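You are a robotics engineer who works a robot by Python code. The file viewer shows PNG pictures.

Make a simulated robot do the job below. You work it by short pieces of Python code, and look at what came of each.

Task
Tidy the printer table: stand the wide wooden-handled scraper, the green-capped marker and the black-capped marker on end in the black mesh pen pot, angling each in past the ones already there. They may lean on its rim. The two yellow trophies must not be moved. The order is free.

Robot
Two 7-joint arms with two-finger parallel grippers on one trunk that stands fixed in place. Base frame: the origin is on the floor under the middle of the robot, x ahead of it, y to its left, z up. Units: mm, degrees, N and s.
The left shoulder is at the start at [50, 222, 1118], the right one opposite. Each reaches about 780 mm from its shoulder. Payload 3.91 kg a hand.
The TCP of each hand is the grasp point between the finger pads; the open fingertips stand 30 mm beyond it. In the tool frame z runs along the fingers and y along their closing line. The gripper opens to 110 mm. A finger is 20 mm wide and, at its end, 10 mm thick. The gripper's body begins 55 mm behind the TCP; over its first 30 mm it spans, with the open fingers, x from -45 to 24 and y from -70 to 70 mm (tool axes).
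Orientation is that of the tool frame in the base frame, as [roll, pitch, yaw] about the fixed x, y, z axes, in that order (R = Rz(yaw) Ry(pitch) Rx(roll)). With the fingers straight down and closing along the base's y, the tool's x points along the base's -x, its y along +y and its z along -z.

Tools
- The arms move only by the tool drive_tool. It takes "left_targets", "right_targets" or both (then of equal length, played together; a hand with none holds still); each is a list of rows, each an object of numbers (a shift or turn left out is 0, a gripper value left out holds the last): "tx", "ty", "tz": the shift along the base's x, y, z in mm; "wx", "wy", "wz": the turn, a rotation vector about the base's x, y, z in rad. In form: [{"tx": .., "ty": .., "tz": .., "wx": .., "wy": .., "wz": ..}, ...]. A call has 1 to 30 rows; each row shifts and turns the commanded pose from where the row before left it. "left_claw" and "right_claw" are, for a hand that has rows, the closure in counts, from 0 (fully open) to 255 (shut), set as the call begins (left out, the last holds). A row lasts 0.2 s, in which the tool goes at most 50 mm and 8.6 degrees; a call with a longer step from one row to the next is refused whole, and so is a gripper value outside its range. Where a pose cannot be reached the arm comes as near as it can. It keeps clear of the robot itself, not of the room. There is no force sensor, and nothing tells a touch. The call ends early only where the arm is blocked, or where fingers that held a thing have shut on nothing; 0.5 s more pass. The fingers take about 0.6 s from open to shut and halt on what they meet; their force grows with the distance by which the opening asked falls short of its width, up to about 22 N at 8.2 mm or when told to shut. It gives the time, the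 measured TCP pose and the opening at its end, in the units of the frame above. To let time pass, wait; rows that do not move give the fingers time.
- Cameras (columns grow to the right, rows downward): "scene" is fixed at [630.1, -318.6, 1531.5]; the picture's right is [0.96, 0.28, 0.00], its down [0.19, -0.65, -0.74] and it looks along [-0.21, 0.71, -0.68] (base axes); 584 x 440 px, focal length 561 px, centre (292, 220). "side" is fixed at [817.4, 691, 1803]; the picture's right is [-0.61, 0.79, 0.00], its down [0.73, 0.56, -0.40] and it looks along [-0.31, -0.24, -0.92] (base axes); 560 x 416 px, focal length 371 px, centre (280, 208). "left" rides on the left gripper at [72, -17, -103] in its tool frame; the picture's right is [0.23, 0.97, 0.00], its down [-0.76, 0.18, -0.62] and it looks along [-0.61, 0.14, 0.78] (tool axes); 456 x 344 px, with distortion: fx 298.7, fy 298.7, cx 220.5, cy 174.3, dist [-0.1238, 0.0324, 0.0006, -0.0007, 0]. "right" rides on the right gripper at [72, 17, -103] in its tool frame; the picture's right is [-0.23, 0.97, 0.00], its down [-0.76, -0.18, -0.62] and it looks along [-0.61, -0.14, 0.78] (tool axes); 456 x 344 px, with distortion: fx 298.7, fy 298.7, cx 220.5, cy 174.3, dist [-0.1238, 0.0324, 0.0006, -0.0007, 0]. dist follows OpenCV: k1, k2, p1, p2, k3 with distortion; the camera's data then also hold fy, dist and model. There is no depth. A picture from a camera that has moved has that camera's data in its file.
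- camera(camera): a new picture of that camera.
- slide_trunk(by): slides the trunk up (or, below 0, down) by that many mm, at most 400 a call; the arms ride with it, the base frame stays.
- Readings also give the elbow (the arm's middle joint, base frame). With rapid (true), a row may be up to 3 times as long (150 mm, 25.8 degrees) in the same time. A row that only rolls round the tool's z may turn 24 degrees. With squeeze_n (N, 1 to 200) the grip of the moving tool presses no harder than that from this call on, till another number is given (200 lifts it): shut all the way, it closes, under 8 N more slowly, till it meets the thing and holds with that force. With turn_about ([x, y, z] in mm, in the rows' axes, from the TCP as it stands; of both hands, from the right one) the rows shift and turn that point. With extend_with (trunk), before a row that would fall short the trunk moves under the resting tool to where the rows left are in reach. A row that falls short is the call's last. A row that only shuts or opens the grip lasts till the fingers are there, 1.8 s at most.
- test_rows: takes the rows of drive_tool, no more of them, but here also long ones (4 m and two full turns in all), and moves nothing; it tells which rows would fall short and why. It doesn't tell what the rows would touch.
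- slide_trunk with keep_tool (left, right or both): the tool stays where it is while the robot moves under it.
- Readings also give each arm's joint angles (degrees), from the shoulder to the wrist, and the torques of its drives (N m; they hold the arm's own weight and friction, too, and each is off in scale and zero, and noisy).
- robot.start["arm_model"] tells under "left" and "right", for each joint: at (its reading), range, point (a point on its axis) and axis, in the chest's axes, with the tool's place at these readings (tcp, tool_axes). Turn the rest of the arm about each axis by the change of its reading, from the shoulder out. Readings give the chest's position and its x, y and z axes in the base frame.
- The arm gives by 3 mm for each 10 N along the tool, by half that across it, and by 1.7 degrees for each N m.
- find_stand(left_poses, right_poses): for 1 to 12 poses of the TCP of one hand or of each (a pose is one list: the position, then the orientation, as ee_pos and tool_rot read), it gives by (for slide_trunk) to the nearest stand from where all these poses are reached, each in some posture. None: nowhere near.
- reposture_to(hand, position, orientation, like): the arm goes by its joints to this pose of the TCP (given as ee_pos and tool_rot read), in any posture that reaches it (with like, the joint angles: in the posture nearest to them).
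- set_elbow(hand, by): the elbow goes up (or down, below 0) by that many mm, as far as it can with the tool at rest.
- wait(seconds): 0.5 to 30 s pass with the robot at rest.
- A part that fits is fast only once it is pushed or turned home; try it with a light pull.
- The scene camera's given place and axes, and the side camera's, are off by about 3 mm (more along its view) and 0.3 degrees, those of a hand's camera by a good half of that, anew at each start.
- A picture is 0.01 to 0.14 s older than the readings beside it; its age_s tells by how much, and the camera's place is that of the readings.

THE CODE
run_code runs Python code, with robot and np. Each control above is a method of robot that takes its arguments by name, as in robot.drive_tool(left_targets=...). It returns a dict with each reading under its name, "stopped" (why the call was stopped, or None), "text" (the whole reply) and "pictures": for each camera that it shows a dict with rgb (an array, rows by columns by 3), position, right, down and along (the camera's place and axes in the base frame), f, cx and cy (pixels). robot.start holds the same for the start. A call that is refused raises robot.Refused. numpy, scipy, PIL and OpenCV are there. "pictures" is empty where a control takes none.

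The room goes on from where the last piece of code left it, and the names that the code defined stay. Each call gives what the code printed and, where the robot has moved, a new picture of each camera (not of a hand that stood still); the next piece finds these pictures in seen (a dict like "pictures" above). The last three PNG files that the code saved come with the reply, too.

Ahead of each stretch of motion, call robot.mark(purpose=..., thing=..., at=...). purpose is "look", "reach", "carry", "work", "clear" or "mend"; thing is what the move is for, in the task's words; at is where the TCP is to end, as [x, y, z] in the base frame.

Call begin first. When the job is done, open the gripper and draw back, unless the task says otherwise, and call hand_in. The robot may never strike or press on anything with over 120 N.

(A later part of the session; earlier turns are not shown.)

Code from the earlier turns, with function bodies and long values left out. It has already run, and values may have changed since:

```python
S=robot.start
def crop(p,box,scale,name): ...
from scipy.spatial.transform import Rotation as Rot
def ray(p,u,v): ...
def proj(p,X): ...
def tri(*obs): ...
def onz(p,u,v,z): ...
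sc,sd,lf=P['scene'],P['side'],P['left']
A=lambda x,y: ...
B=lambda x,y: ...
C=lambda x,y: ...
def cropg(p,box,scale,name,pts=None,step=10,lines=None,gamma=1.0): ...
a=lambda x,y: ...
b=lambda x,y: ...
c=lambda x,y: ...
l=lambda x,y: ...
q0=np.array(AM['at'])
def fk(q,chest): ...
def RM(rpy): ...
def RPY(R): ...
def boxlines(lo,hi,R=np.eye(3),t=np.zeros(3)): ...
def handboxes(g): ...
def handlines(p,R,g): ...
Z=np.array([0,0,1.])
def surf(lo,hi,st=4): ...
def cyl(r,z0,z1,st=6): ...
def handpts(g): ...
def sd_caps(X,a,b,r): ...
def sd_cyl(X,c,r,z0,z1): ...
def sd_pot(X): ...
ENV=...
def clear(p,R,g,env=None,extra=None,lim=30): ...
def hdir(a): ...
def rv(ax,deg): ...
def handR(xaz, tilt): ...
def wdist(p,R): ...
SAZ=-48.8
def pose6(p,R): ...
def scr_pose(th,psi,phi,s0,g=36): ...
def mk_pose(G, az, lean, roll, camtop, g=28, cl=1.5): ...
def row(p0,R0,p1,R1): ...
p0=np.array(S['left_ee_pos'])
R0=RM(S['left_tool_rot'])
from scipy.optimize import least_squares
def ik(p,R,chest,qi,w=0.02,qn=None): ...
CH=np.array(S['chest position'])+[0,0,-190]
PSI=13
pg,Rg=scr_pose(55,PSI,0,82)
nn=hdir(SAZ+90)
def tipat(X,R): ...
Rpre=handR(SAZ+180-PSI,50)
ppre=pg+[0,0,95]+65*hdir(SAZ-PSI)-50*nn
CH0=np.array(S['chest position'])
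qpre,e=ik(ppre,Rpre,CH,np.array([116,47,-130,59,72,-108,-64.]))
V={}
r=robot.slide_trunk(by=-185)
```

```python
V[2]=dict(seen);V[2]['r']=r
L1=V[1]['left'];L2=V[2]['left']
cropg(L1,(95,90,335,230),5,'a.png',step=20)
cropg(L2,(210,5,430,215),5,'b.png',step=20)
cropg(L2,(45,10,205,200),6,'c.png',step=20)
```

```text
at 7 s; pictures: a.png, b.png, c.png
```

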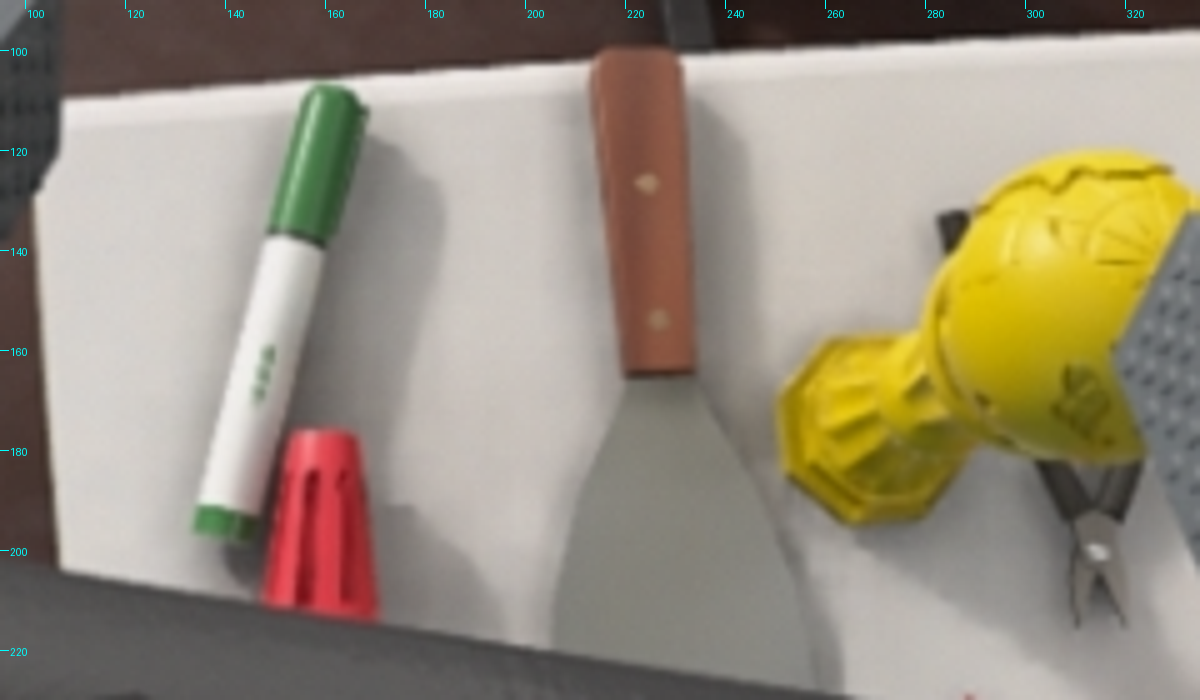

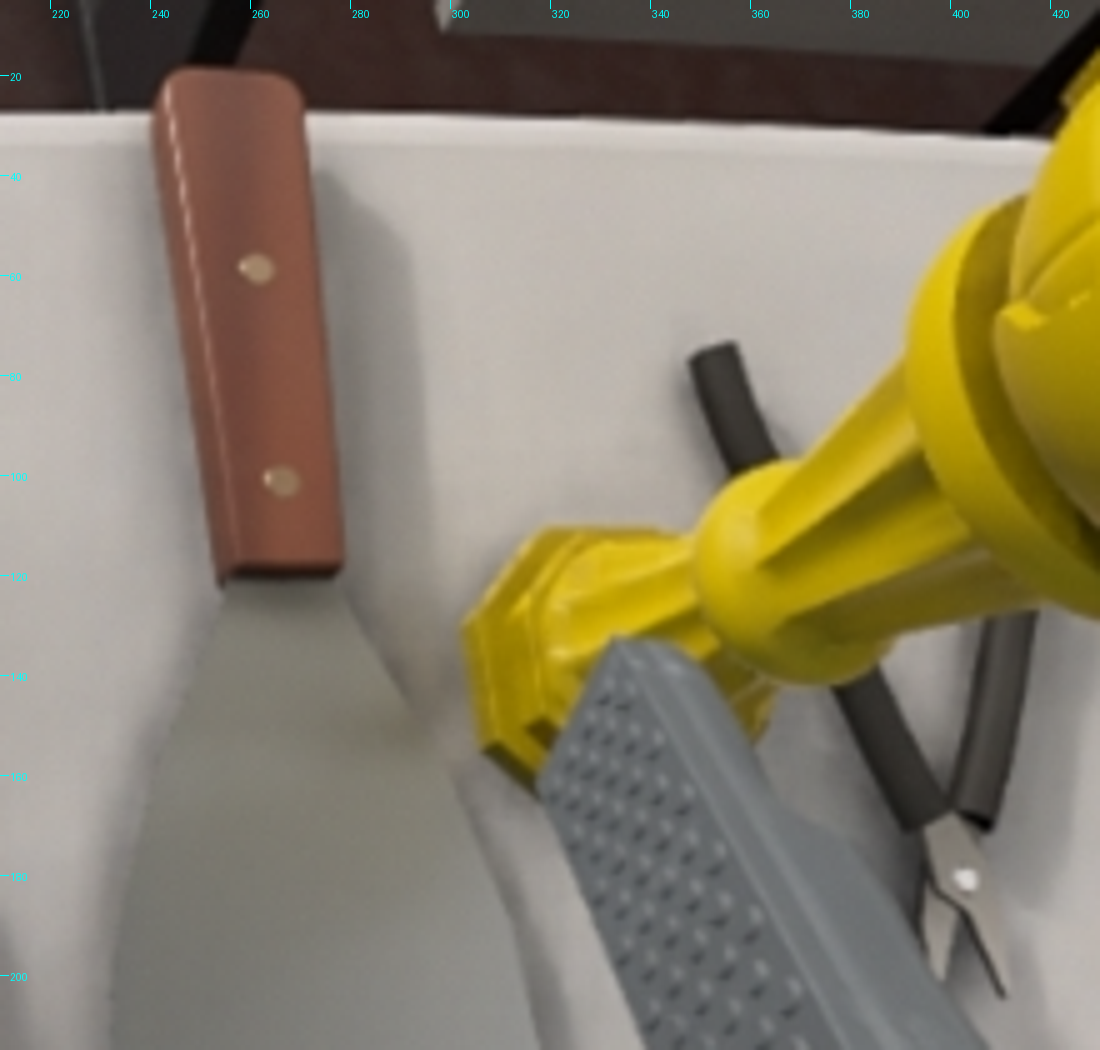

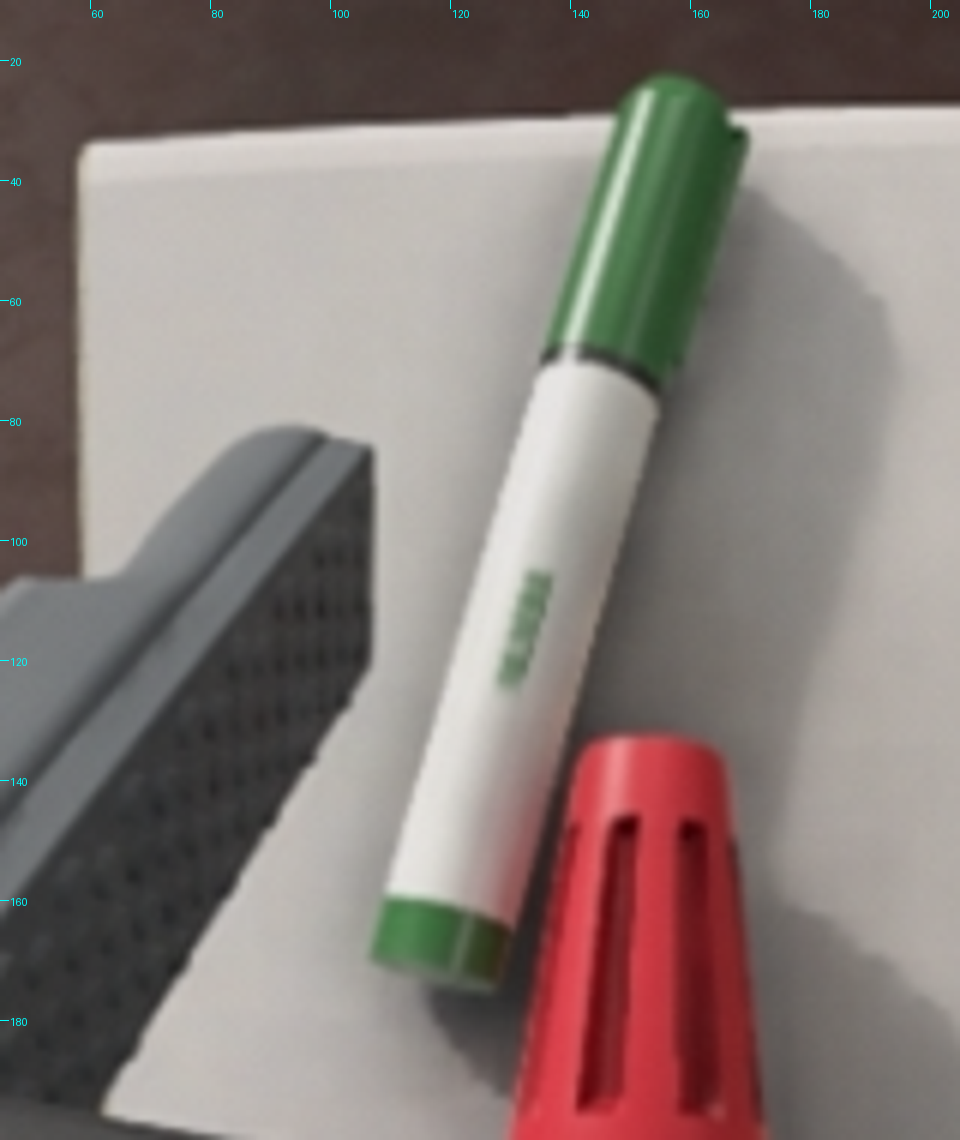

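```python
def camR(p): 
    M=np.stack([p['right'],p['down'],p['along']],1);u,_,vt=np.linalg.svd(M);return u@vt
def tp(r): return np.array(r['left_ee_pos'],float),RM(r['left_tool_rot'])
for pic,rr in((lf,S),(L1,V[1]['r']),(L2,V[2]['r'])):
    p,R=tp(rr);print((R.T@(pic['position']-p)).round(2),(R.T@camR(pic)).round(4).ravel())
p,R=tp(V[2]['r']);tcN=np.mean([tp(rr)[1].T@(pic['position']-tp(rr)[0]) for pic,rr in((lf,S),(L1,V[1]['r']),(L2,V[2]['r']))],0)
RcN=Rot.from_matrix([tp(rr)[1].T@camR(pic) for pic,rr in((lf,S),(L1,V[1]['r']),(L2,V[2]['r']))]).mean().as_matrix()
LT=dict(L2);LT.update(position=tcN,right=RcN[:,0],down=RcN[:,1],along=RcN[:,2])
CAMS={'sc':(sc,'sc'),'sd':(sd,'sd'),'L0':(lf,'L'),'L1':(L1,'L'),'L2':(L2,'L'),'LT':(LT,'L')}
l1=lambda x,y:('L1',95+x/5,90+y/5)
l2=lambda x,y:('L2',210+x/5,5+y/5)
l3=lambda x,y:('L2',45+x/6,10+y/6)
N=lambda o:({id(sc):'sc',id(sd):'sd',id(lf):'L0'}[id(o[0])],o[1],o[2])
OBS={'riv1':[N(a(277,265)),N(c(828,258)),N(l(893,450)),l1(647,183),l2(256,268)],
 'riv2':[N(a(384,390)),l1(658,319),l2(282,481)],
 'plier':[N(A(706,440)),N(C(752,488)),l1(1099,552),l2(966,879)],
 'pltip':[N(A(750,469)),N(C(723,497)),l1(1126,626),l2(1005,997)],
 'neckr':[N(a(468,424)),l1(696,371),l2(343,566)],
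 'gbutt':[N(A(155,572)),N(C(739,132)),l1(222,533),l3(435,977),N(l(628,324))],
 'glabel':[l1(264,374),l3(524,630),N(l(735,322))],
 'corner':[('sc',253.5,180.5),N(C(903,63)),N(l(891,72)),l3(85,145)],
 'bl1':[N(a(503,858)),N(c(153,146)),N(l(563,503))],'bl2':[N(a(902,735)),N(c(187,468)),N(l(606,603))],
 'pottop':[N(b(476,305)),('sd',90+712/5,200+83/5)],'potbot':[N(b(410,715)),('sd',90+727/5,200+140/5),N(l(133,548))],
 'bbutt':[N(B(325,450)),C and N(C(262,175))],'bcap':[N(B(538,700)),N(C(77,196))],
 'can':[N(B(612,132)),N(C(187,228))],'ball':[N(A(562,155)),N(c(657,400))]}
pL,RL=tp(S);pR=np.array(S['right_ee_pos']);RR_=RM(S['right_tool_rot'])
# known points: (camera,u,v,X,sigma)
KN=[('sc',*(proj(sc,pL+RL@[0,-60,30])[0]-[2.7,0.8]),pL+RL@[0,-60,30],0.7),('sc',*(proj(sc,pR+RR_@[0,0,0])[0]-[3.0,0.8]),pR,0.9),('sd',*(proj(sd,pL)[0]-[-0.2,0.7]),pL,0.7)]
FT=[((107.0,84.5),(1,-1),110),((106.8,120.8),(-1,-1),110),((332.4,132.4),(1,1),110),((317.2,163.4),(-1,1),110)]
def corr(p,d,e=None):
    R=camR(p);q=dict(p);pos=p['position']+R@d[:3];R=R@Rot.from_rotvec(np.radians(d[3:6])).as_matrix()
    if e is not None: pos=pos+e[:3];R=Rot.from_rotvec(np.radians(e[3:])).as_matrix()@R
    q.update(position=pos,right=R[:,0],down=R[:,1],along=R[:,2]);return q
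def BA():
    names=list(OBS);lv=[k for k in CAMS if CAMS[k][1]=='L' and k!='LT']
    X0=np.array([tri(*[(CAMS[k][0],u,v) for k,u,v in OBS[n]])[0] for n in names]);n0=21+6*len(lv)
    def unpack(x):
        D={'sc':x[:6],'sd':x[6:12],'L':x[12:18]}
        cams={k:corr(p,D[g],x[21+6*lv.index(k):27+6*lv.index(k)] if k in lv else None) for k,(p,g) in CAMS.items()}
        return D,cams,x[n0:].reshape(-1,3)
    def f(x):
        D,cams,X=unpack(x);res=[x[:12]/np.tile([2.5,2.5,4,.25,.25,.25],2),x[12:18]/[1.5,1.5,2.5,.17,.17,.17],x[18:21]/[0.7,2,0.7],x[21:n0]/np.tile([.5,.5,.5,.08,.08,.08],len(lv))]
        for n,Xi in zip(names,X):
            for k,u,v in OBS[n]: res.append((proj(cams[k],Xi)[0]-[u,v])/0.45)
        for k,u,v,Xi,s in KN: res.append((proj(cams[k],Xi)[0]-[u,v])/s)
        for uv,(sx,sy),g in FT: res.append((proj(cams['LT'],np.array([sx*(10+x[18]),sy*(g/2+x[19]),30+x[20]]))[0]-uv)/0.6)
        return np.concatenate(res)
    o=least_squares(f,np.r_[np.zeros(n0),X0.ravel()],loss='soft_l1',f_scale=2)
    D,cams,X=unpack(o.x);sg=np.sqrt(np.diag(np.linalg.inv(o.jac.T@o.jac)))[n0:].reshape(-1,3)
    print({k:v.round(2) for k,v in D.items()},o.x[18:21].round(2),'rms',np.sqrt((o.fun**2).mean()).round(2))
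    for n,Xi,s in zip(names,X,sg): print(n,Xi.round(1),s.round(1),[round(float(np.linalg.norm(proj(cams[k],Xi)[0]-[u,v])),1) for k,u,v in OBS[n]])
    return D,cams,dict(zip(names,X))
D,CC,PX=BA()
```

```text
[  73.11  -16.57 -103.17] [ 0.2265 -0.7609 -0.608   0.974   0.1777  0.1405  0.0011 -0.6241  0.7814]
[  73.52  -18.3  -102.51] [ 2.276e-01 -7.641e-01 -6.036e-01  9.737e-01  1.782e-01  1.417e-01
 -7.000e-04 -6.200e-01  7.846e-01]
[  71.31  -17.45 -101.6 ] [ 2.263e-01 -7.620e-01 -6.067e-01  9.740e-01  1.770e-01  1.411e-01
 -2.000e-04 -6.229e-01  7.823e-01]
{'sc': array([ 1.76, -0.68,  1.24, -0.13,  0.07, -0.15]), 'sd': array([-0.48,  0.65,  2.79,  0.02, -0.05, -0.04]), 'L': array([ 0.58, -0.35,  3.76,  0.02, -0.13, -0.05])} [-0.22  0.89  0.28] rms 0.53
riv1 [432.8 701.3 761.3] [0.7 1.4 1.8] [0.1, 0.6, 0.3, 0.2, 0.1]
riv2 [460.6 669.4 761.3] [0.7 1.5 2.4] [0.2, 0.1, 0.1]
plier [612.6 700.7 755.7] [1.  1.3 1.9] [0.3, 0.6, 0.1, 0.1]
pltip [632.7 687.4 754.4] [1.  1.3 1.9] [0.2, 0.6, 0.3, 0.1]
neckr [478.3 663.9 761. ] [0.7 1.5 2.4] [0.1, 0.3, 0.2]
gbutt [402.6 542.6 756.4] [0.6 0.9 1.6] [0.8, 0.3, 0.7, 0.6, 0.2]
glabel [384.3 583.9 766.9] [0.7 0.9 1.7] [0.2, 0.1, 0.3]
corner [271.8 607.6 741.9] [0.8 1.1 1.6] [0.4, 0.4, 0.2, 0.3]
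bl1 [508.4 555.3 754.2] [0.9 1.2 1.8] [0.2, 0.1, 0.2]
bl2 [569.4 607.4 754.9] [1.  1.4 1.9] [0.3, 0.4, 0.3]
pottop [592.  348.  842.3] [1.  1.4 1.9] [0.2, 0.4]
potbot [591.9 347.7 752.6] [1.  1.1 1.9] [0.3, 0.2, 0.3]
bbutt [650.3 278.2 754.6] [1.2 1.5 2.3] [0.2, 0.3]
bcap [744.9 182.5 759. ] [1.4 1.5 2.4] [0.2, 0.4]
can [730.1 329.6 918.8] [1.2 1.4 1.7] [0.0, 0.1]
ball [532.9 688.1 897.7] [1.1 1.6 1.8] [0.3, 0.4]
at 7 s; pictures: none, as the robot has not moved
```

```python
tcN=np.array([72,-17,-103.]);LT['position']=tcN
def tpc(pic):
    R=camR(pic)@RcN.T;return pic['position']-R@tcN,R
for pic in (lf,L1,L2): p,R=tpc(pic);print(p.round(1),RPY(R).round(2))
D,CC,PX=BA()
def oz(o,z): return onz(CC[o[0]],o[1],o[2],z)
ZT=748.5
SAZ=-48.7;dd=hdir(SAZ);nn=hdir(SAZ+90)
he=oz(l2(232,70),761);HE=PX['riv2']+dd*((he-PX['riv2'])@dd);HE[2]=0
sn=lambda X:np.array([(X-HE)@dd,(X-HE)@nn]).round(1)
print(HE,sn(PX['riv1']),sn(PX['riv2']),sn(PX['neckr']),sn(oz(l2(230,570),761)),sn(oz(l2(165,95),761)),sn(oz(l2(305,105),760)),sn(PX['bl1']),sn(PX['bl2']))
print('trophy',sn(PX['ball']),[sn(oz(o,749)) for o in (l2(463,627),l2(480,755),l2(538,800))],sn(oz(l2(540,528),755)),sn(oz(l2(545,600),772)),sn(oz(l2(695,560),815)))
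TRO=PX['ball'][:2].copy();POT=PX['pottop'][:2].copy();CAN=PX['can'][:2].copy()
ENV['trophy']=lambda X:np.min([sd_caps(X,[*TRO,898],[*TRO,898],34),sd_cyl(X,TRO,32,ZT,ZT+12),sd_cyl(X,TRO,28,ZT,ZT+22),sd_cyl(X,TRO,23,ZT,ZT+35),sd_cyl(X,TRO,19,ZT,ZT+95),sd_cyl(X,TRO,23,ZT+90,ZT+115),sd_cyl(X,TRO,28,ZT+108,ZT+135)],0)
Rg=handR(SAZ+180-PSI,55)
G=HE+dd*86-nn*1.5-4*hdir(SAZ-PSI)+Z*(ZT+1.5)
pg=G-Rg@[-10,0,30];print(pg,wdist(pg,Rg),clear(pg,Rg,36))
pnear=pg+Z*26+12*hdir(SAZ-PSI)-5*nn;print(pnear,wdist(pnear,Rg),clear(pnear,Rg,36))
from scipy.interpolate import PchipInterpolator
from scipy.spatial.transform import Slerp,RotationSpline
CMD=[ppre+[0,0,5],Rpre.copy()]
def path(wps,vl=30,va=6,start=None,ease=True):
    W=[tuple(start or CMD)]+list(wps);Pp=np.array([w[0] for w in W]);Rs=Rot.from_matrix([w[1] for w in W])
    seg=np.maximum(np.maximum(np.linalg.norm(np.diff(Pp,axis=0),axis=1)/vl,np.degrees((Rs[1:]*Rs[:-1].inv()).magnitude())/va),1e-3)
    T=np.r_[0,np.cumsum(seg)];n=int(np.ceil(T[-1]+(1 if ease else 0)))
    wt=np.ones(n)
    if ease and n>2: wt[0]=wt[-1]=0.5
    u=np.minimum(np.cumsum(wt)/wt.sum()*T[-1],T[-1])
    pp=PchipInterpolator(T,Pp)(u);RR=Slerp(T,Rs)(u).as_matrix()
    return list(zip(pp,RR))
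def rows_of(pl,start=None):
    W=[tuple(start or CMD)]+pl;return [row(*W[i],*W[i+1]) for i in range(len(pl))]
def pclear(pl,g,extra=None,lim=20,env=None):
    out={}
    for i,(p,R) in enumerate(pl):
        for k,v in clear(p,R,g,env=env,extra=extra,lim=lim).items():
            if k not in out or v<out[k][0]: out[k]=(v,i)
    return out
def go(pl,claw=None,**kw):
    global r
    rows=rows_of(pl)
    for i in range(0,len(rows),30):
        a_=dict(left_targets=rows[i:i+30],**kw)
        if claw is not None: a_['left_claw']=int(claw)
        r=robot.drive_tool(**a_)
        CMD[:]=[pl[min(i+29,len(pl)-1)][0].copy(),pl[min(i+29,len(pl)-1)][1].copy()]
        p,R=tp(r)
        print('t',r['time_s'],'stopped',r['stopped'],'pos',p,'err',(p-CMD[0]).round(1),np.degrees(Rot.from_matrix(R@CMD[1].T).as_rotvec()).round(2),'gap',r['left_finger_gap'],'q',r['left_joint angles'],'tau',r['left_joint torques'],'chest',r['chest position'])
        if r['stopped'] or np.linalg.norm(p-CMD[0])>6: print(r['text']);raise RuntimeError('off path')
    return r
cnt=lambda g:int(round(255*(1-g/110)))
pl=path([(pnear,Rg)],vl=22)
print(len(pl),pclear(pl,36),pclear(pl[:2],110))
print(robot.test_rows(left_targets=rows_of(pl+[(pg,Rg)]))['text'])
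```

```text
[ 278.6  356.6 1056.8] [-1.7997e+02  4.0000e-02 -1.7992e+02]
[ 460.4  565.9 1061.8] [179.84 -49.98 118.47]
[461.4 565.8 875.9] [179.81 -49.76 118.45]
{'sc': array([ 1.86, -0.52,  1.4 , -0.11,  0.04, -0.17]), 'sd': array([-0.44,  0.61,  2.81,  0.03, -0.03, -0.06]), 'L': array([ 0.22, -1.16,  3.38, -0.02, -0.1 , -0.04])} [-0.21  0.95  0.03] rms 0.52
riv1 [432.3 701.5 761.4] [0.7 1.3 1.8] [0.1, 0.6, 0.3, 0.2, 0.1]
riv2 [460.1 669.7 761.4] [0.7 1.5 2.4] [0.2, 0.2, 0.1]
plier [612.2 700.9 756. ] [1.  1.3 1.9] [0.4, 0.6, 0.1, 0.1]
pltip [632.3 687.5 754.8] [1.  1.3 1.9] [0.2, 0.6, 0.3, 0.1]
neckr [477.8 664.2 761.1] [0.7 1.5 2.4] [0.0, 0.3, 0.2]
gbutt [402.  542.7 756.4] [0.6 0.9 1.6] [0.7, 0.3, 0.7, 0.6, 0.2]
glabel [383.7 584.1 767. ] [0.7 0.9 1.7] [0.2, 0.1, 0.4]
corner [271.2 607.8 741.9] [0.8 1.1 1.6] [0.4, 0.4, 0.2, 0.3]
bl1 [507.9 555.5 754.3] [0.9 1.2 1.8] [0.2, 0.2, 0.1]
bl2 [569.  607.6 755.1] [1.  1.4 1.9] [0.4, 0.4, 0.3]
pottop [591.7 348.2 842.4] [1.  1.4 1.9] [0.2, 0.4]
potbot [591.6 347.9 752.6] [1.  1.1 1.8] [0.4, 0.2, 0.4]
bbutt [650.  278.5 754.7] [1.2 1.5 2.3] [0.2, 0.4]
bcap [744.7 182.8 759. ] [1.4 1.5 2.4] [0.2, 0.4]
can [729.8 329.9 918.8] [1.2 1.4 1.7] [0.0, 0.1]
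ball [532.5 688.2 897.8] [1.1 1.6 1.8] [0.3, 0.4]
[403.58089584 734.031808     0.        ] [43.4  0.1] [85.7  0. ] [101.5   9.7] [102.  -11.2] [  6.6 -13.4] [ 6.2 14.8] [203.  -39.4] [204.2  40.8]
trophy [119.5  66.6] [array([108.7,  37.2]), array([133.3,  37.2]), array([142.2,  47.7])] [91.4 52.9] [111.6  41.5] [120.6  41.3]
[466.24904176 655.36786534 775.39881353] (571.5, 884) {'fing-table': 1.5, 'fing-trophy': 8.4, 'body-trophy': 14.4, 'body-nozzle': 19.4, 'block-table': 21.6}
[468.1817796  641.50212875 801.39881353] (566.2, 910) {'fing-table': 27.5, 'fing-trophy': 24.0, 'body-trophy': 19.6}
6 {'body-trophy': (19.6, 5)} {}
every row is in reach
at 7 s; pictures: scene, side
```

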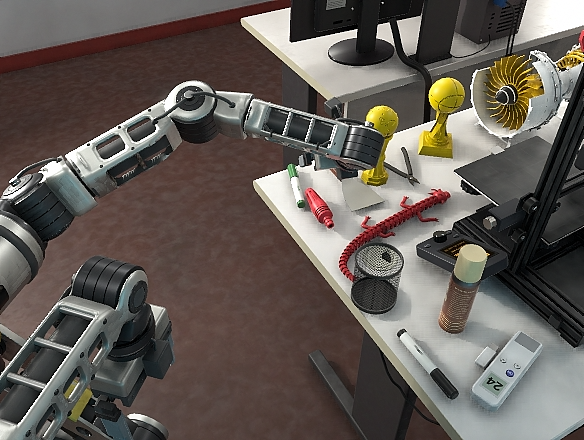

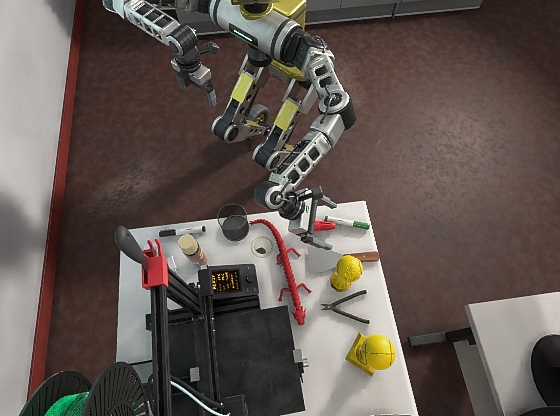

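```python
pl=path([(pnear,Rg)],vl=20)
cc=pclear(pl[:3],110);print(len(pl),cc)
assert all(v[0]>5 for v in cc.values())
go(pl,cnt(36));
```

```text
7 {'fing-trophy': (19.7, 2)}
t 9.1 stopped None pos [469.6 641.  801.5] err [ 1.4 -0.5  0.1] [-0.09 -0.25  0.25] gap 35.9 q [99.2, 45.4, -124.8, 36.9, 64.3, -95.6, -71.9] tau [13.5, -1.45, 2.01, -1.86, -0.93, -0.34, 0.05] chest [0.8, -0.4, 933.9]
at 9 s; pictures: scene, left, side
```

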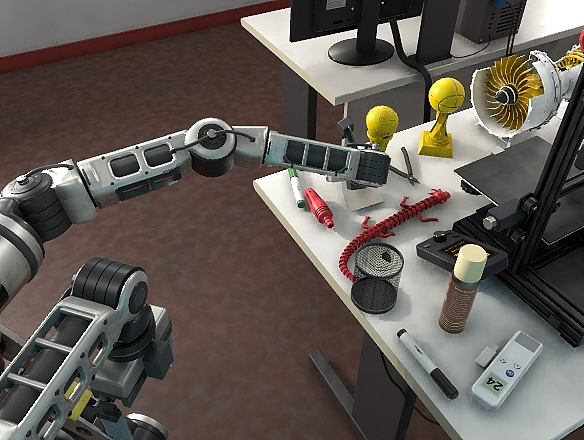

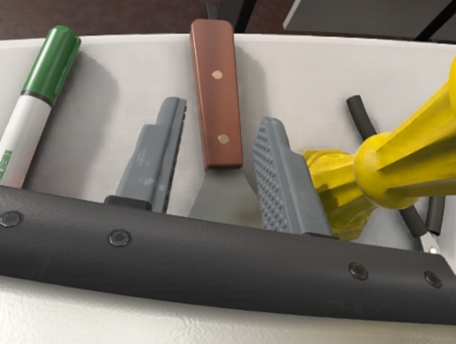

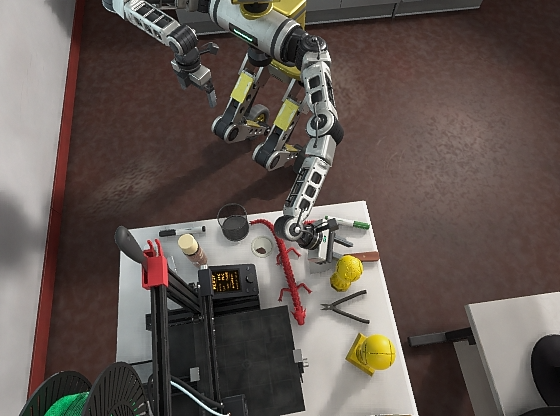

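```python
V[3]=dict(seen);V[3]['r']=r;L3=V[3]['left'];print(tpc(L3)[0])
L3c=corr(L3,D['L'])
cropg(L3c,(130,5,330,215),5,'a.png',step=20,pts=[PX['riv1'],PX['riv2'],PX['neckr']],lines=handlines(*tpc(L3),36)[:24])
cropg(L3c,(130,5,330,215),5,'b.png',step=20)
```

```text
[468.45030749 642.64298578 802.39545953]
at 9 s; pictures: a.png, b.png
```

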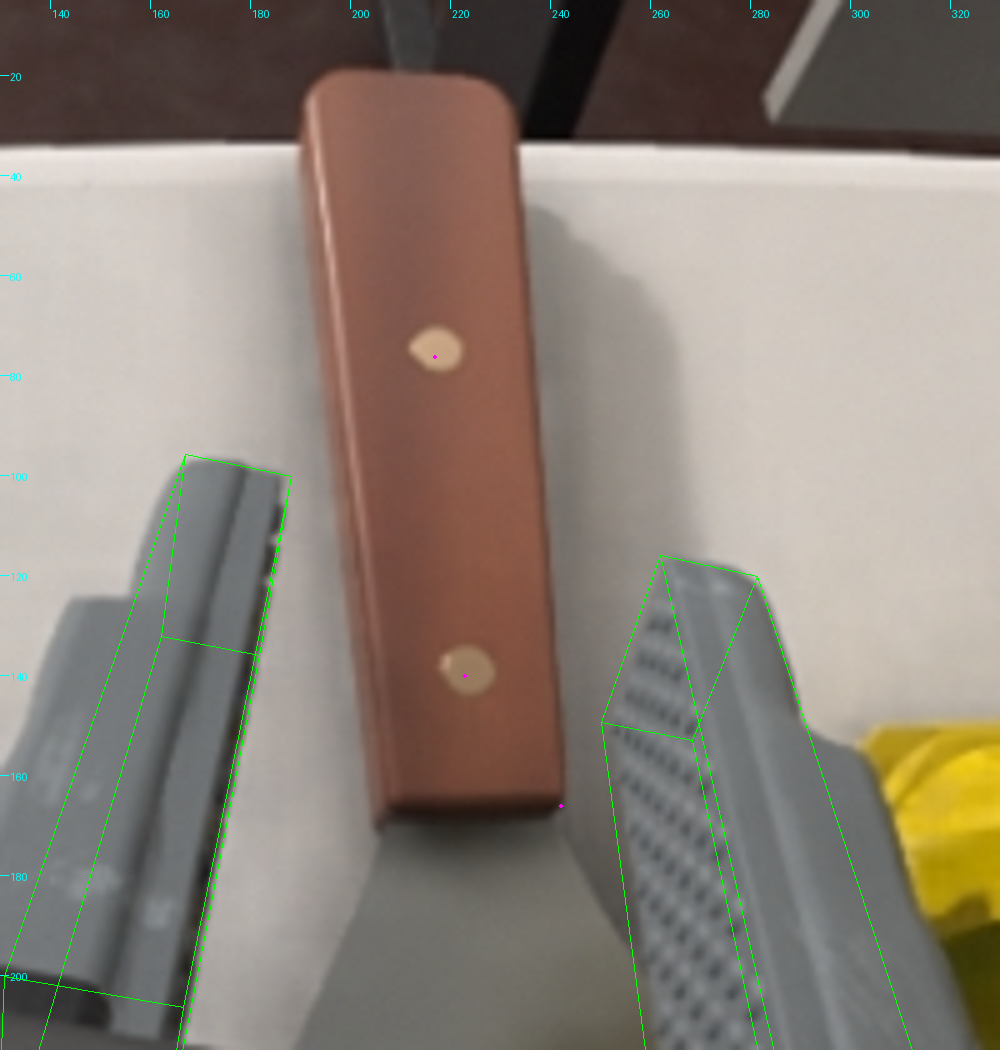

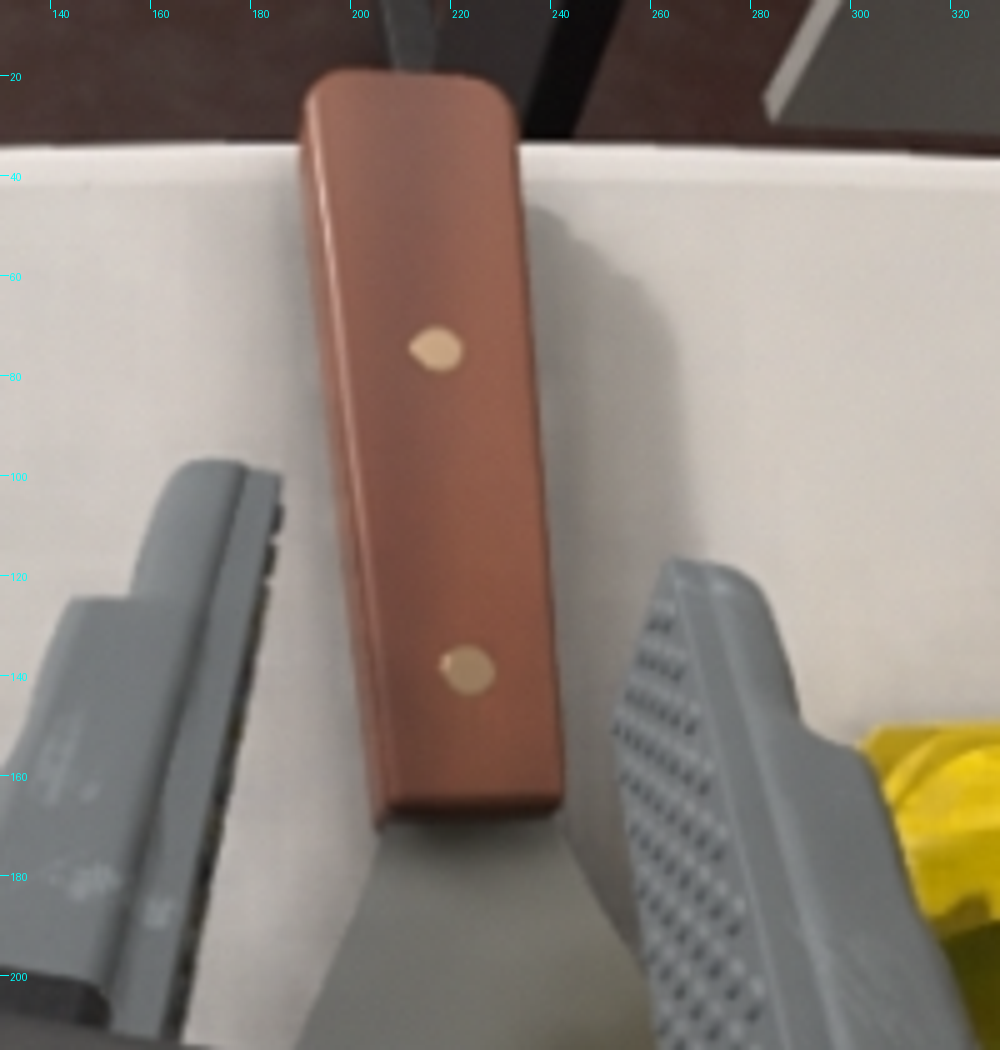

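```python
CAMS['L3']=(L3,'L');l4=lambda x,y:('L3',130+x/5,5+y/5)
OBS['riv1'].append(l4(437,349));OBS['riv2'].append(l4(467,670));OBS['neckr'].append(l4(564,797))
FT+=[(l4(282,474)[1:],(1,-1),36),(l4(672,558)[1:],(1,1),36),(l4(610,722)[1:],(-1,1),36)]
D,CC,PX=BA()
print(sn(PX['riv1']),sn(PX['riv2']))
assert abs(sn(PX['riv2'])[1])<1.5 and abs(PX['riv2'][2]-761.4)<2
pl=path([(pg+Z*12+5*hdir(SAZ-PSI)-1*nn,Rg),(pg,Rg)],vl=9)
print(len(pl),pclear(pl,36))
go(pl)
V[4]={'left':robot.camera(camera='left')['pictures']['left'],'r':r}
cropg(corr(V[4]['left'],D['L']),(130,5,380,245),4,'a.png',step=20,pts=[PX['riv1'],PX['riv2'],PX['neckr']])
go([tuple(CMD)],255,squeeze_n=22);
```

```text
{'sc': array([ 1.82, -0.33,  1.39, -0.08,  0.05, -0.19]), 'sd': array([-0.42,  0.6 ,  2.66,  0.02, -0.02, -0.08]), 'L': array([ 0.1 , -0.98,  3.2 ,  0.01, -0.07, -0.04])} [-0.16  1.02 -0.03] rms 0.51
riv1 [432.2 701.8 761.8] [0.5 1.1 1.4] [0.1, 0.6, 0.3, 0.3, 0.1, 0.1]
riv2 [460.1 669.8 761.8] [0.5 1.2 2.1] [0.2, 0.1, 0.2, 0.1]
plier [612.1 701.1 756.4] [0.8 1.2 1.6] [0.4, 0.6, 0.1, 0.1]
pltip [632.2 687.8 755.1] [0.9 1.1 1.6] [0.2, 0.6, 0.3, 0.1]
neckr [477.7 664.7 761.1] [0.5 1.2 2.1] [0.1, 0.4, 0.2, 0.1]
gbutt [402.  542.9 756.6] [0.6 0.7 1.4] [0.7, 0.3, 0.7, 0.6, 0.2]
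glabel [383.6 584.3 767.2] [0.6 0.8 1.5] [0.2, 0.1, 0.4]
corner [271.1 608.  742.1] [0.8 0.9 1.3] [0.5, 0.4, 0.2, 0.3]
bl1 [507.9 555.8 754.5] [0.8 1.1 1.6] [0.2, 0.2, 0.1]
bl2 [568.9 607.9 755.3] [0.9 1.2 1.7] [0.3, 0.4, 0.3]
pottop [591.6 348.4 842.5] [1.  1.4 1.7] [0.2, 0.4]
potbot [591.6 348.2 752.7] [1.  1.  1.6] [0.4, 0.2, 0.4]
bbutt [649.9 278.7 754.8] [1.1 1.4 2.1] [0.2, 0.4]
bcap [744.7 183.1 759. ] [1.3 1.4 2.3] [0.2, 0.4]
can [729.8 330.1 918.9] [1.1 1.4 1.6] [0.0, 0.1]
ball [532.4 688.4 898.1] [1.  1.5 1.7] [0.3, 0.3]
[43.1  0.2] [85.6  0. ]
5 {'body-trophy': (14.4, 3), 'fing-table': (1.5, 4), 'fing-trophy': (8.4, 4), 'body-nozzle': (19.4, 4)}
t 10.5 stopped None pos [468.  655.2 775.3] err [ 1.8 -0.2 -0.1] [-0.07 -0.3   0.17] gap 35.9 q [94.1, 44.1, -123.6, 30.6, 65.0, -91.4, -73.3] tau [13.13, -1.53, 2.12, -2.62, -0.85, -0.32, -0.03] chest [0.8, -0.3, 933.9]
t 11.1 stopped None pos [468.1 655.2 775.4] err [ 1.9 -0.2  0. ] [-0.11  0.2   0.23] gap 21.2 q [93.7, 43.6, -123.5, 29.6, 65.1, -91.4, -74.2] tau [13.0, -0.84, 1.69, -2.06, -0.78, -0.26, 0.01] chest [0.8, -0.3, 933.9]
at 11 s; pictures: scene, left, side, a.png
```

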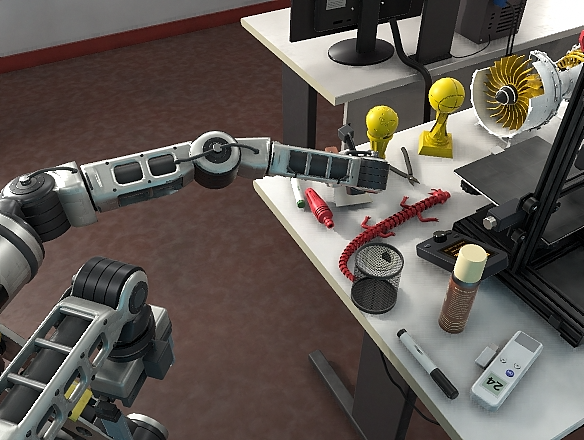

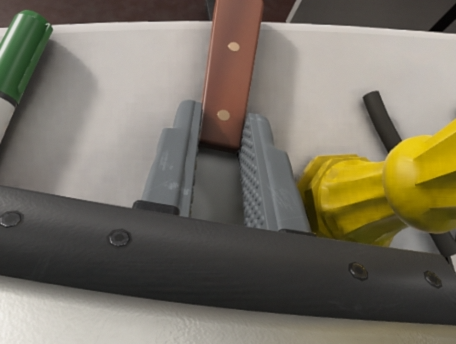

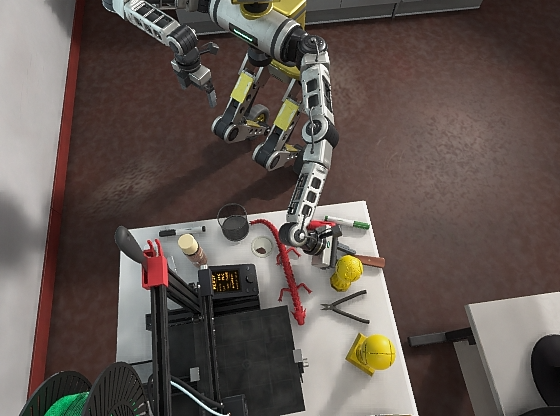

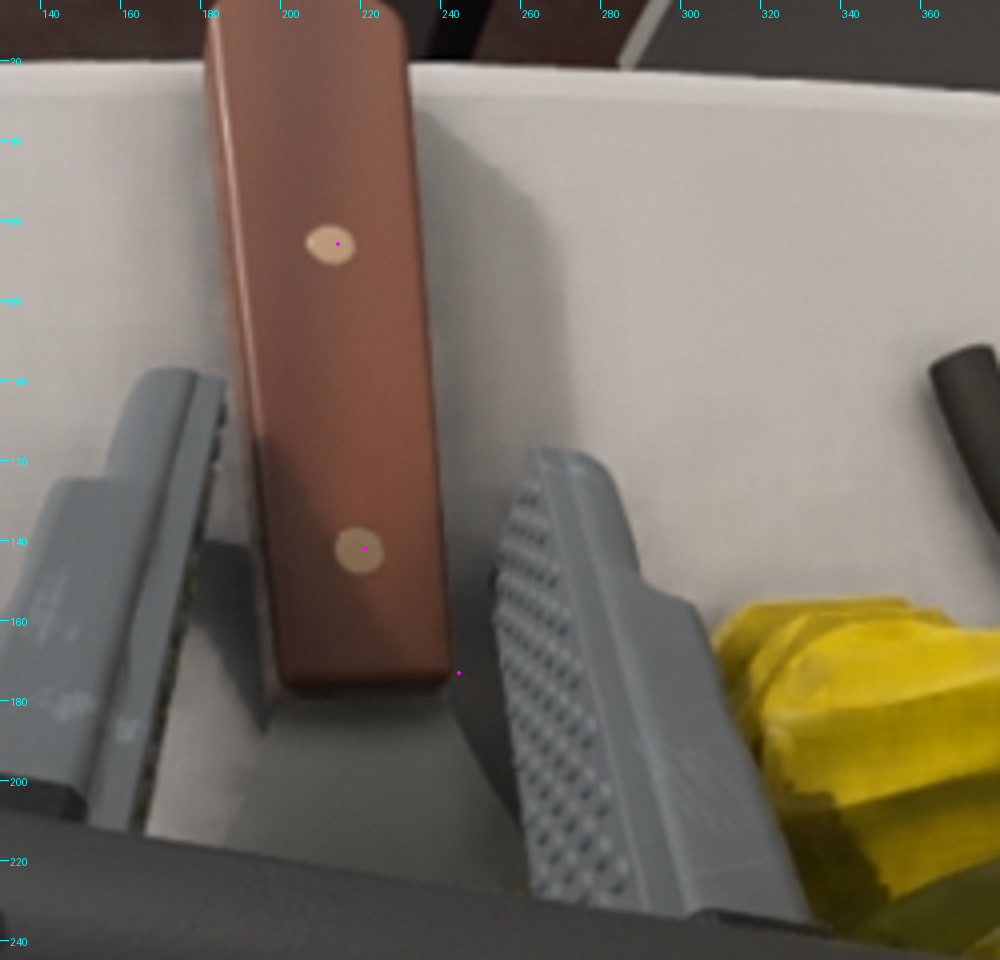

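```python
V[5]=dict(seen);V[5]['r']=r
L5=corr(V[5]['left'],D['L'])
cropg(L5,(130,0,380,245),4,'a.png',step=20,gamma=0.7)
cropg(corr(seen['side'],D['sd']),(280,210,400,300),9,'b.png')
cropg(corr(seen['scene'],D['sc']),(300,120,420,230),9,'c.png')
print(seen['left']['age_s'])
```

```text
0.03
at 11 s; pictures: a.png, b.png, c.png
```

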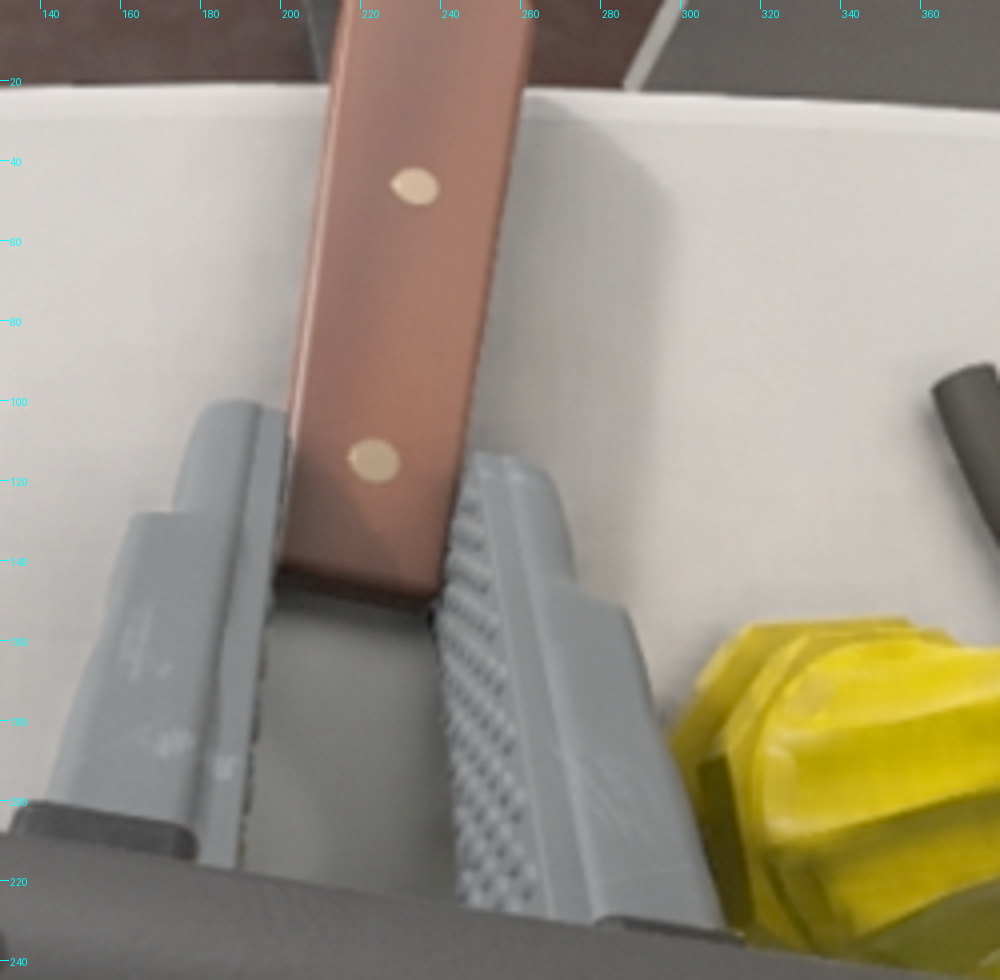

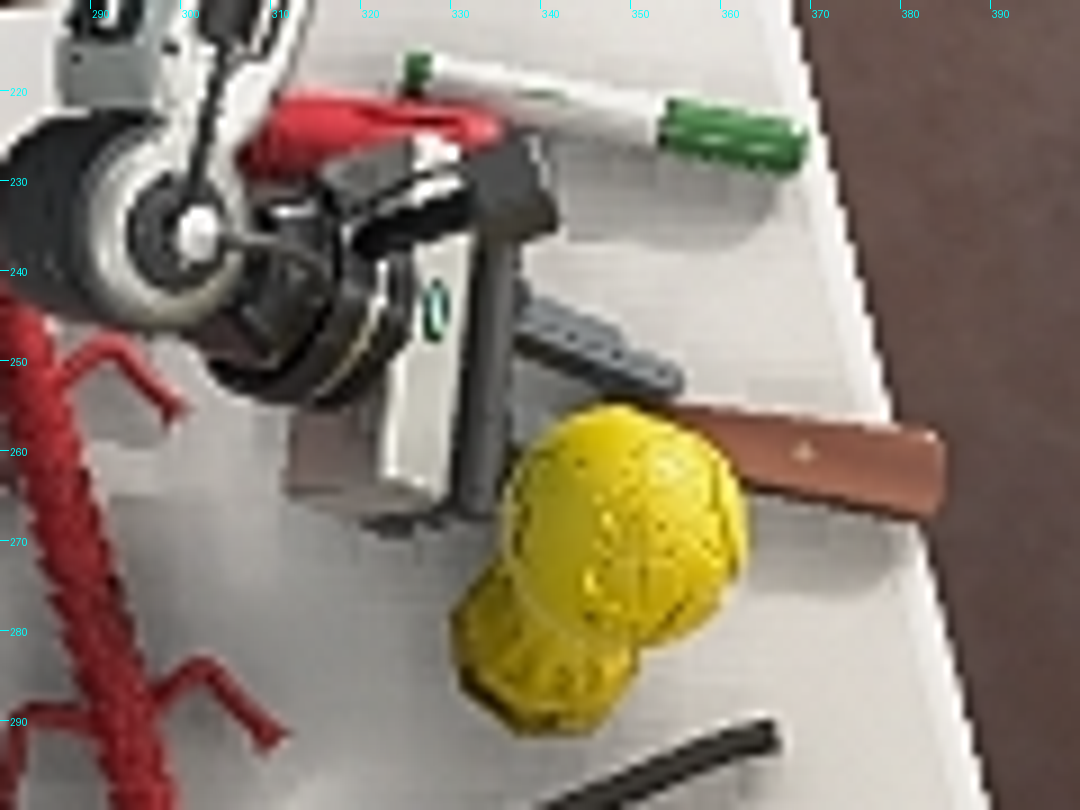

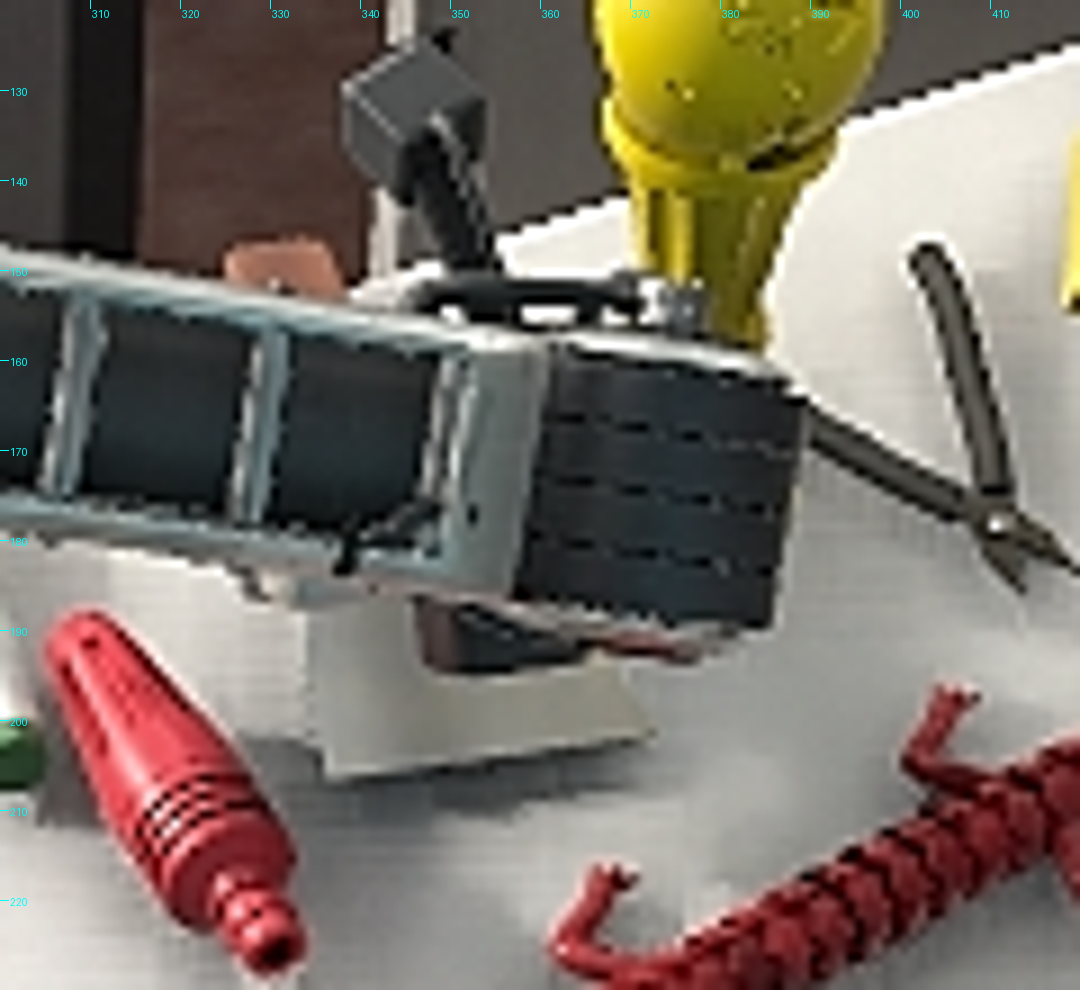

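```python
SC=CC['sc'];SD=CC['sd']
r1=onz(L5,130+416/4,186/4,761.8);r2=onz(L5,130+375/4,460/4,761.8);print(r1,r2,np.linalg.norm(r1-r2),np.degrees(np.arctan2(*(r2-r1)[1::-1])))
print(tri((L5,130+416/4,186/4),(SD,280+805/9,210+452/9)))
b1=onz(SC,300+325/9,120+778/9,755);b2=onz(SC,300+655/9,120+737/9,755);print(b1,b2,np.linalg.norm(b1-b2),np.linalg.norm(((b1+b2)/2-r2)[:2]),np.degrees(np.arctan2(*((b1+b2)/2-r2)[1::-1])))
print(tri((SC,300+655/9,120+737/9),(SD,280+287/9,210+490/9)))
print('end',tri((SC,300+280/9,120+238/9),(SD,280+945/9,210+472/9)))
pa,Ra=tp(r);pc,_=tpc(V[5]['left']);print(pa,pc,CMD[0])
d1=(r2-r1)/np.linalg.norm(r2-r1);o=r2-85.6*d1-6.7*Z
Rs=np.stack([d1,np.cross(Z,d1),Z],1)
print('in tool: end',Ra.T@(o-pc),'axis',Ra.T@d1,'neck',Ra.T@(o+102*d1-pc))
```

```text
[433.8 721.  761.8] [454.  683.3 761.8] 42.77066751875639 -61.81719262378078
(array([434.2, 720. , 762.9]), [0.1, 0.1])
[472.6 561.1 755. ] [543.8 597.6 755. ] 80.01056180280194 117.23157637769776 -62.46226006242835
(array([543.8, 595.6, 756.7]), [0.2, 0.2])
end (array([413.5, 758.7, 763.3]), [0.7, 0.7])
[468.1 655.2 775.4] [467.98513351 657.01748942 777.11695559] [466.24904176 655.36786534 775.39881353]
in tool: end [ 48.13916775   0.86829596 107.13179606] axis [-0.57357641 -0.00601877 -0.81912995] neck [-10.36562613   0.25438102  23.58054111]
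at 11 s; pictures: none, as the robot has not moved
```

```python
ZT=748.7;POT=np.array([591.6,348.3]);RIM=844.
so=Ra.T@(o-pc);sR=Ra.T@Rs   # scraper frame in the tool
def scrpts():
    X=[]
    for s in np.arange(0,103,3.):
        w=14-3.7*s/102
        X+=[(s,y,z) for y in np.linspace(-w,w,6) for z in(-7,0,7)]
    for s in np.arange(102,205,3.):
        w=np.interp(s,[102,135,165,204],[10,26,35,40]);X+=[(s,y,0) for y in np.linspace(-w,w,13)]
    return np.array(X)
SP=scrpts();EX={'scr':SP@sR.T+so}
AZL=45.;uu=hdir(AZL);vv=hdir(AZL+90);P3=np.array([*POT,0])
Rin=handR(AZL+180,-25)
foot=P3+5*uu+Z*753.5
pin=foot-Rin@so;ax=Rin@sR[:,0];print(pin,ax,wdist(pin,Rin),clear(pin,Rin,21,extra=EX),clear(pin,Rin,28))
phi_=pin+Z*116+uu*0;print(phi_,wdist(phi_,Rin),clear(phi_,Rin,21,extra=EX))
h2=hdir(SAZ-PSI)
wps=[(pg+Z*28+13*h2-7*nn,Rg),(pg+Z*90+70*h2-22*nn,handR(134,40)),(np.array([535,455,958.]),handR(185,2)),(phi_,Rin)]
pl=path(wps,vl=28,va=7)
print(len(pl),pclear(pl,21,EX,lim=30))
CH=np.array(r['chest position']);q=np.array(r['left_joint angles'])
for p,R in pl[::2]:
    q,e=ik(p,R,CH,q);print(p.round(),(p+R@so).round(),q.round(),round(e,1))
print(robot.test_rows(left_targets=rows_of(pl+[(pin,Rin)]))['text'])
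```

```text
[594.58494177 350.05698584 870.9388724 ] [0.12705031 0.11853847 0.98478772] (492.0, 1043) {'fing-pot': 6.9, 'scr-table': 3.5, 'scr-pot': 7.6} {'fing-pot': 5.3}
[594.58494177 350.05698584 986.9388724 ] (492.0, 1159) {}
22 {'fing-table': (13.4, 0), 'fing-trophy': (23.0, 0), 'body-trophy': (16.6, 0), 'body-nozzle': (24.4, 0), 'scr-table': (9.7, 0), 'scr-trophy': (24.0, 0), 'scr-nozzle': (17.1, 0), 'scr-pot': (17.7, 18)}
[466. 649. 787.] [413. 751. 765.] [  97.   46. -124.   35.   64.  -94.  -72.] 0.0
[472. 616. 831.] [409. 710. 797.] [ 102.   43. -121.   33.   68. -102.  -72.] 0.0
[483. 579. 866.] [410. 655. 814.] [ 101.   31. -116.    8.   73. -108.  -78.] 0.9
[493. 549. 892.] [416. 609. 826.] [ 105.   30. -113.    8.   76. -112.  -66.] 5.8
[504. 523. 914.] [427. 565. 836.] [ 108.   29. -110.    8.   80. -115.  -54.] 8.6
[514. 498. 934.] [443. 522. 843.] [ 112.   28. -118.    8.   96. -115.  -40.] 8.1
[526. 473. 950.] [465. 480. 849.] [ 114.   28. -114.    8.   99. -114.  -26.] 3.5
[540. 446. 962.] [492. 441. 854.] [ 114.   23. -112.    2.  102. -112.  -15.] 6.0
[555. 417. 972.] [522. 411. 859.] [ 115.   20. -112.    2.  101. -109.   -1.] 18.3
[572. 388. 980.] [554. 383. 864.] [ 116.   15. -113.    2.  100. -105.   14.] 27.4
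[590. 358. 986.] [587. 358. 869.] [ 115.   10. -115.    2.   99. -101.   30.] 32.3
left hand would fall short: row 5, 6, 7, 8, 9, 10, 11, 12, 13, 14 (row 5: joint 4 at its end (1 is at the shoulder); short by 6.0 mm and 2.0 degrees; another posture of the arm reaches the last pose; with extend_with the robot looks for a place from which the rows are in reach)
at 11 s; pictures: scene, side
```

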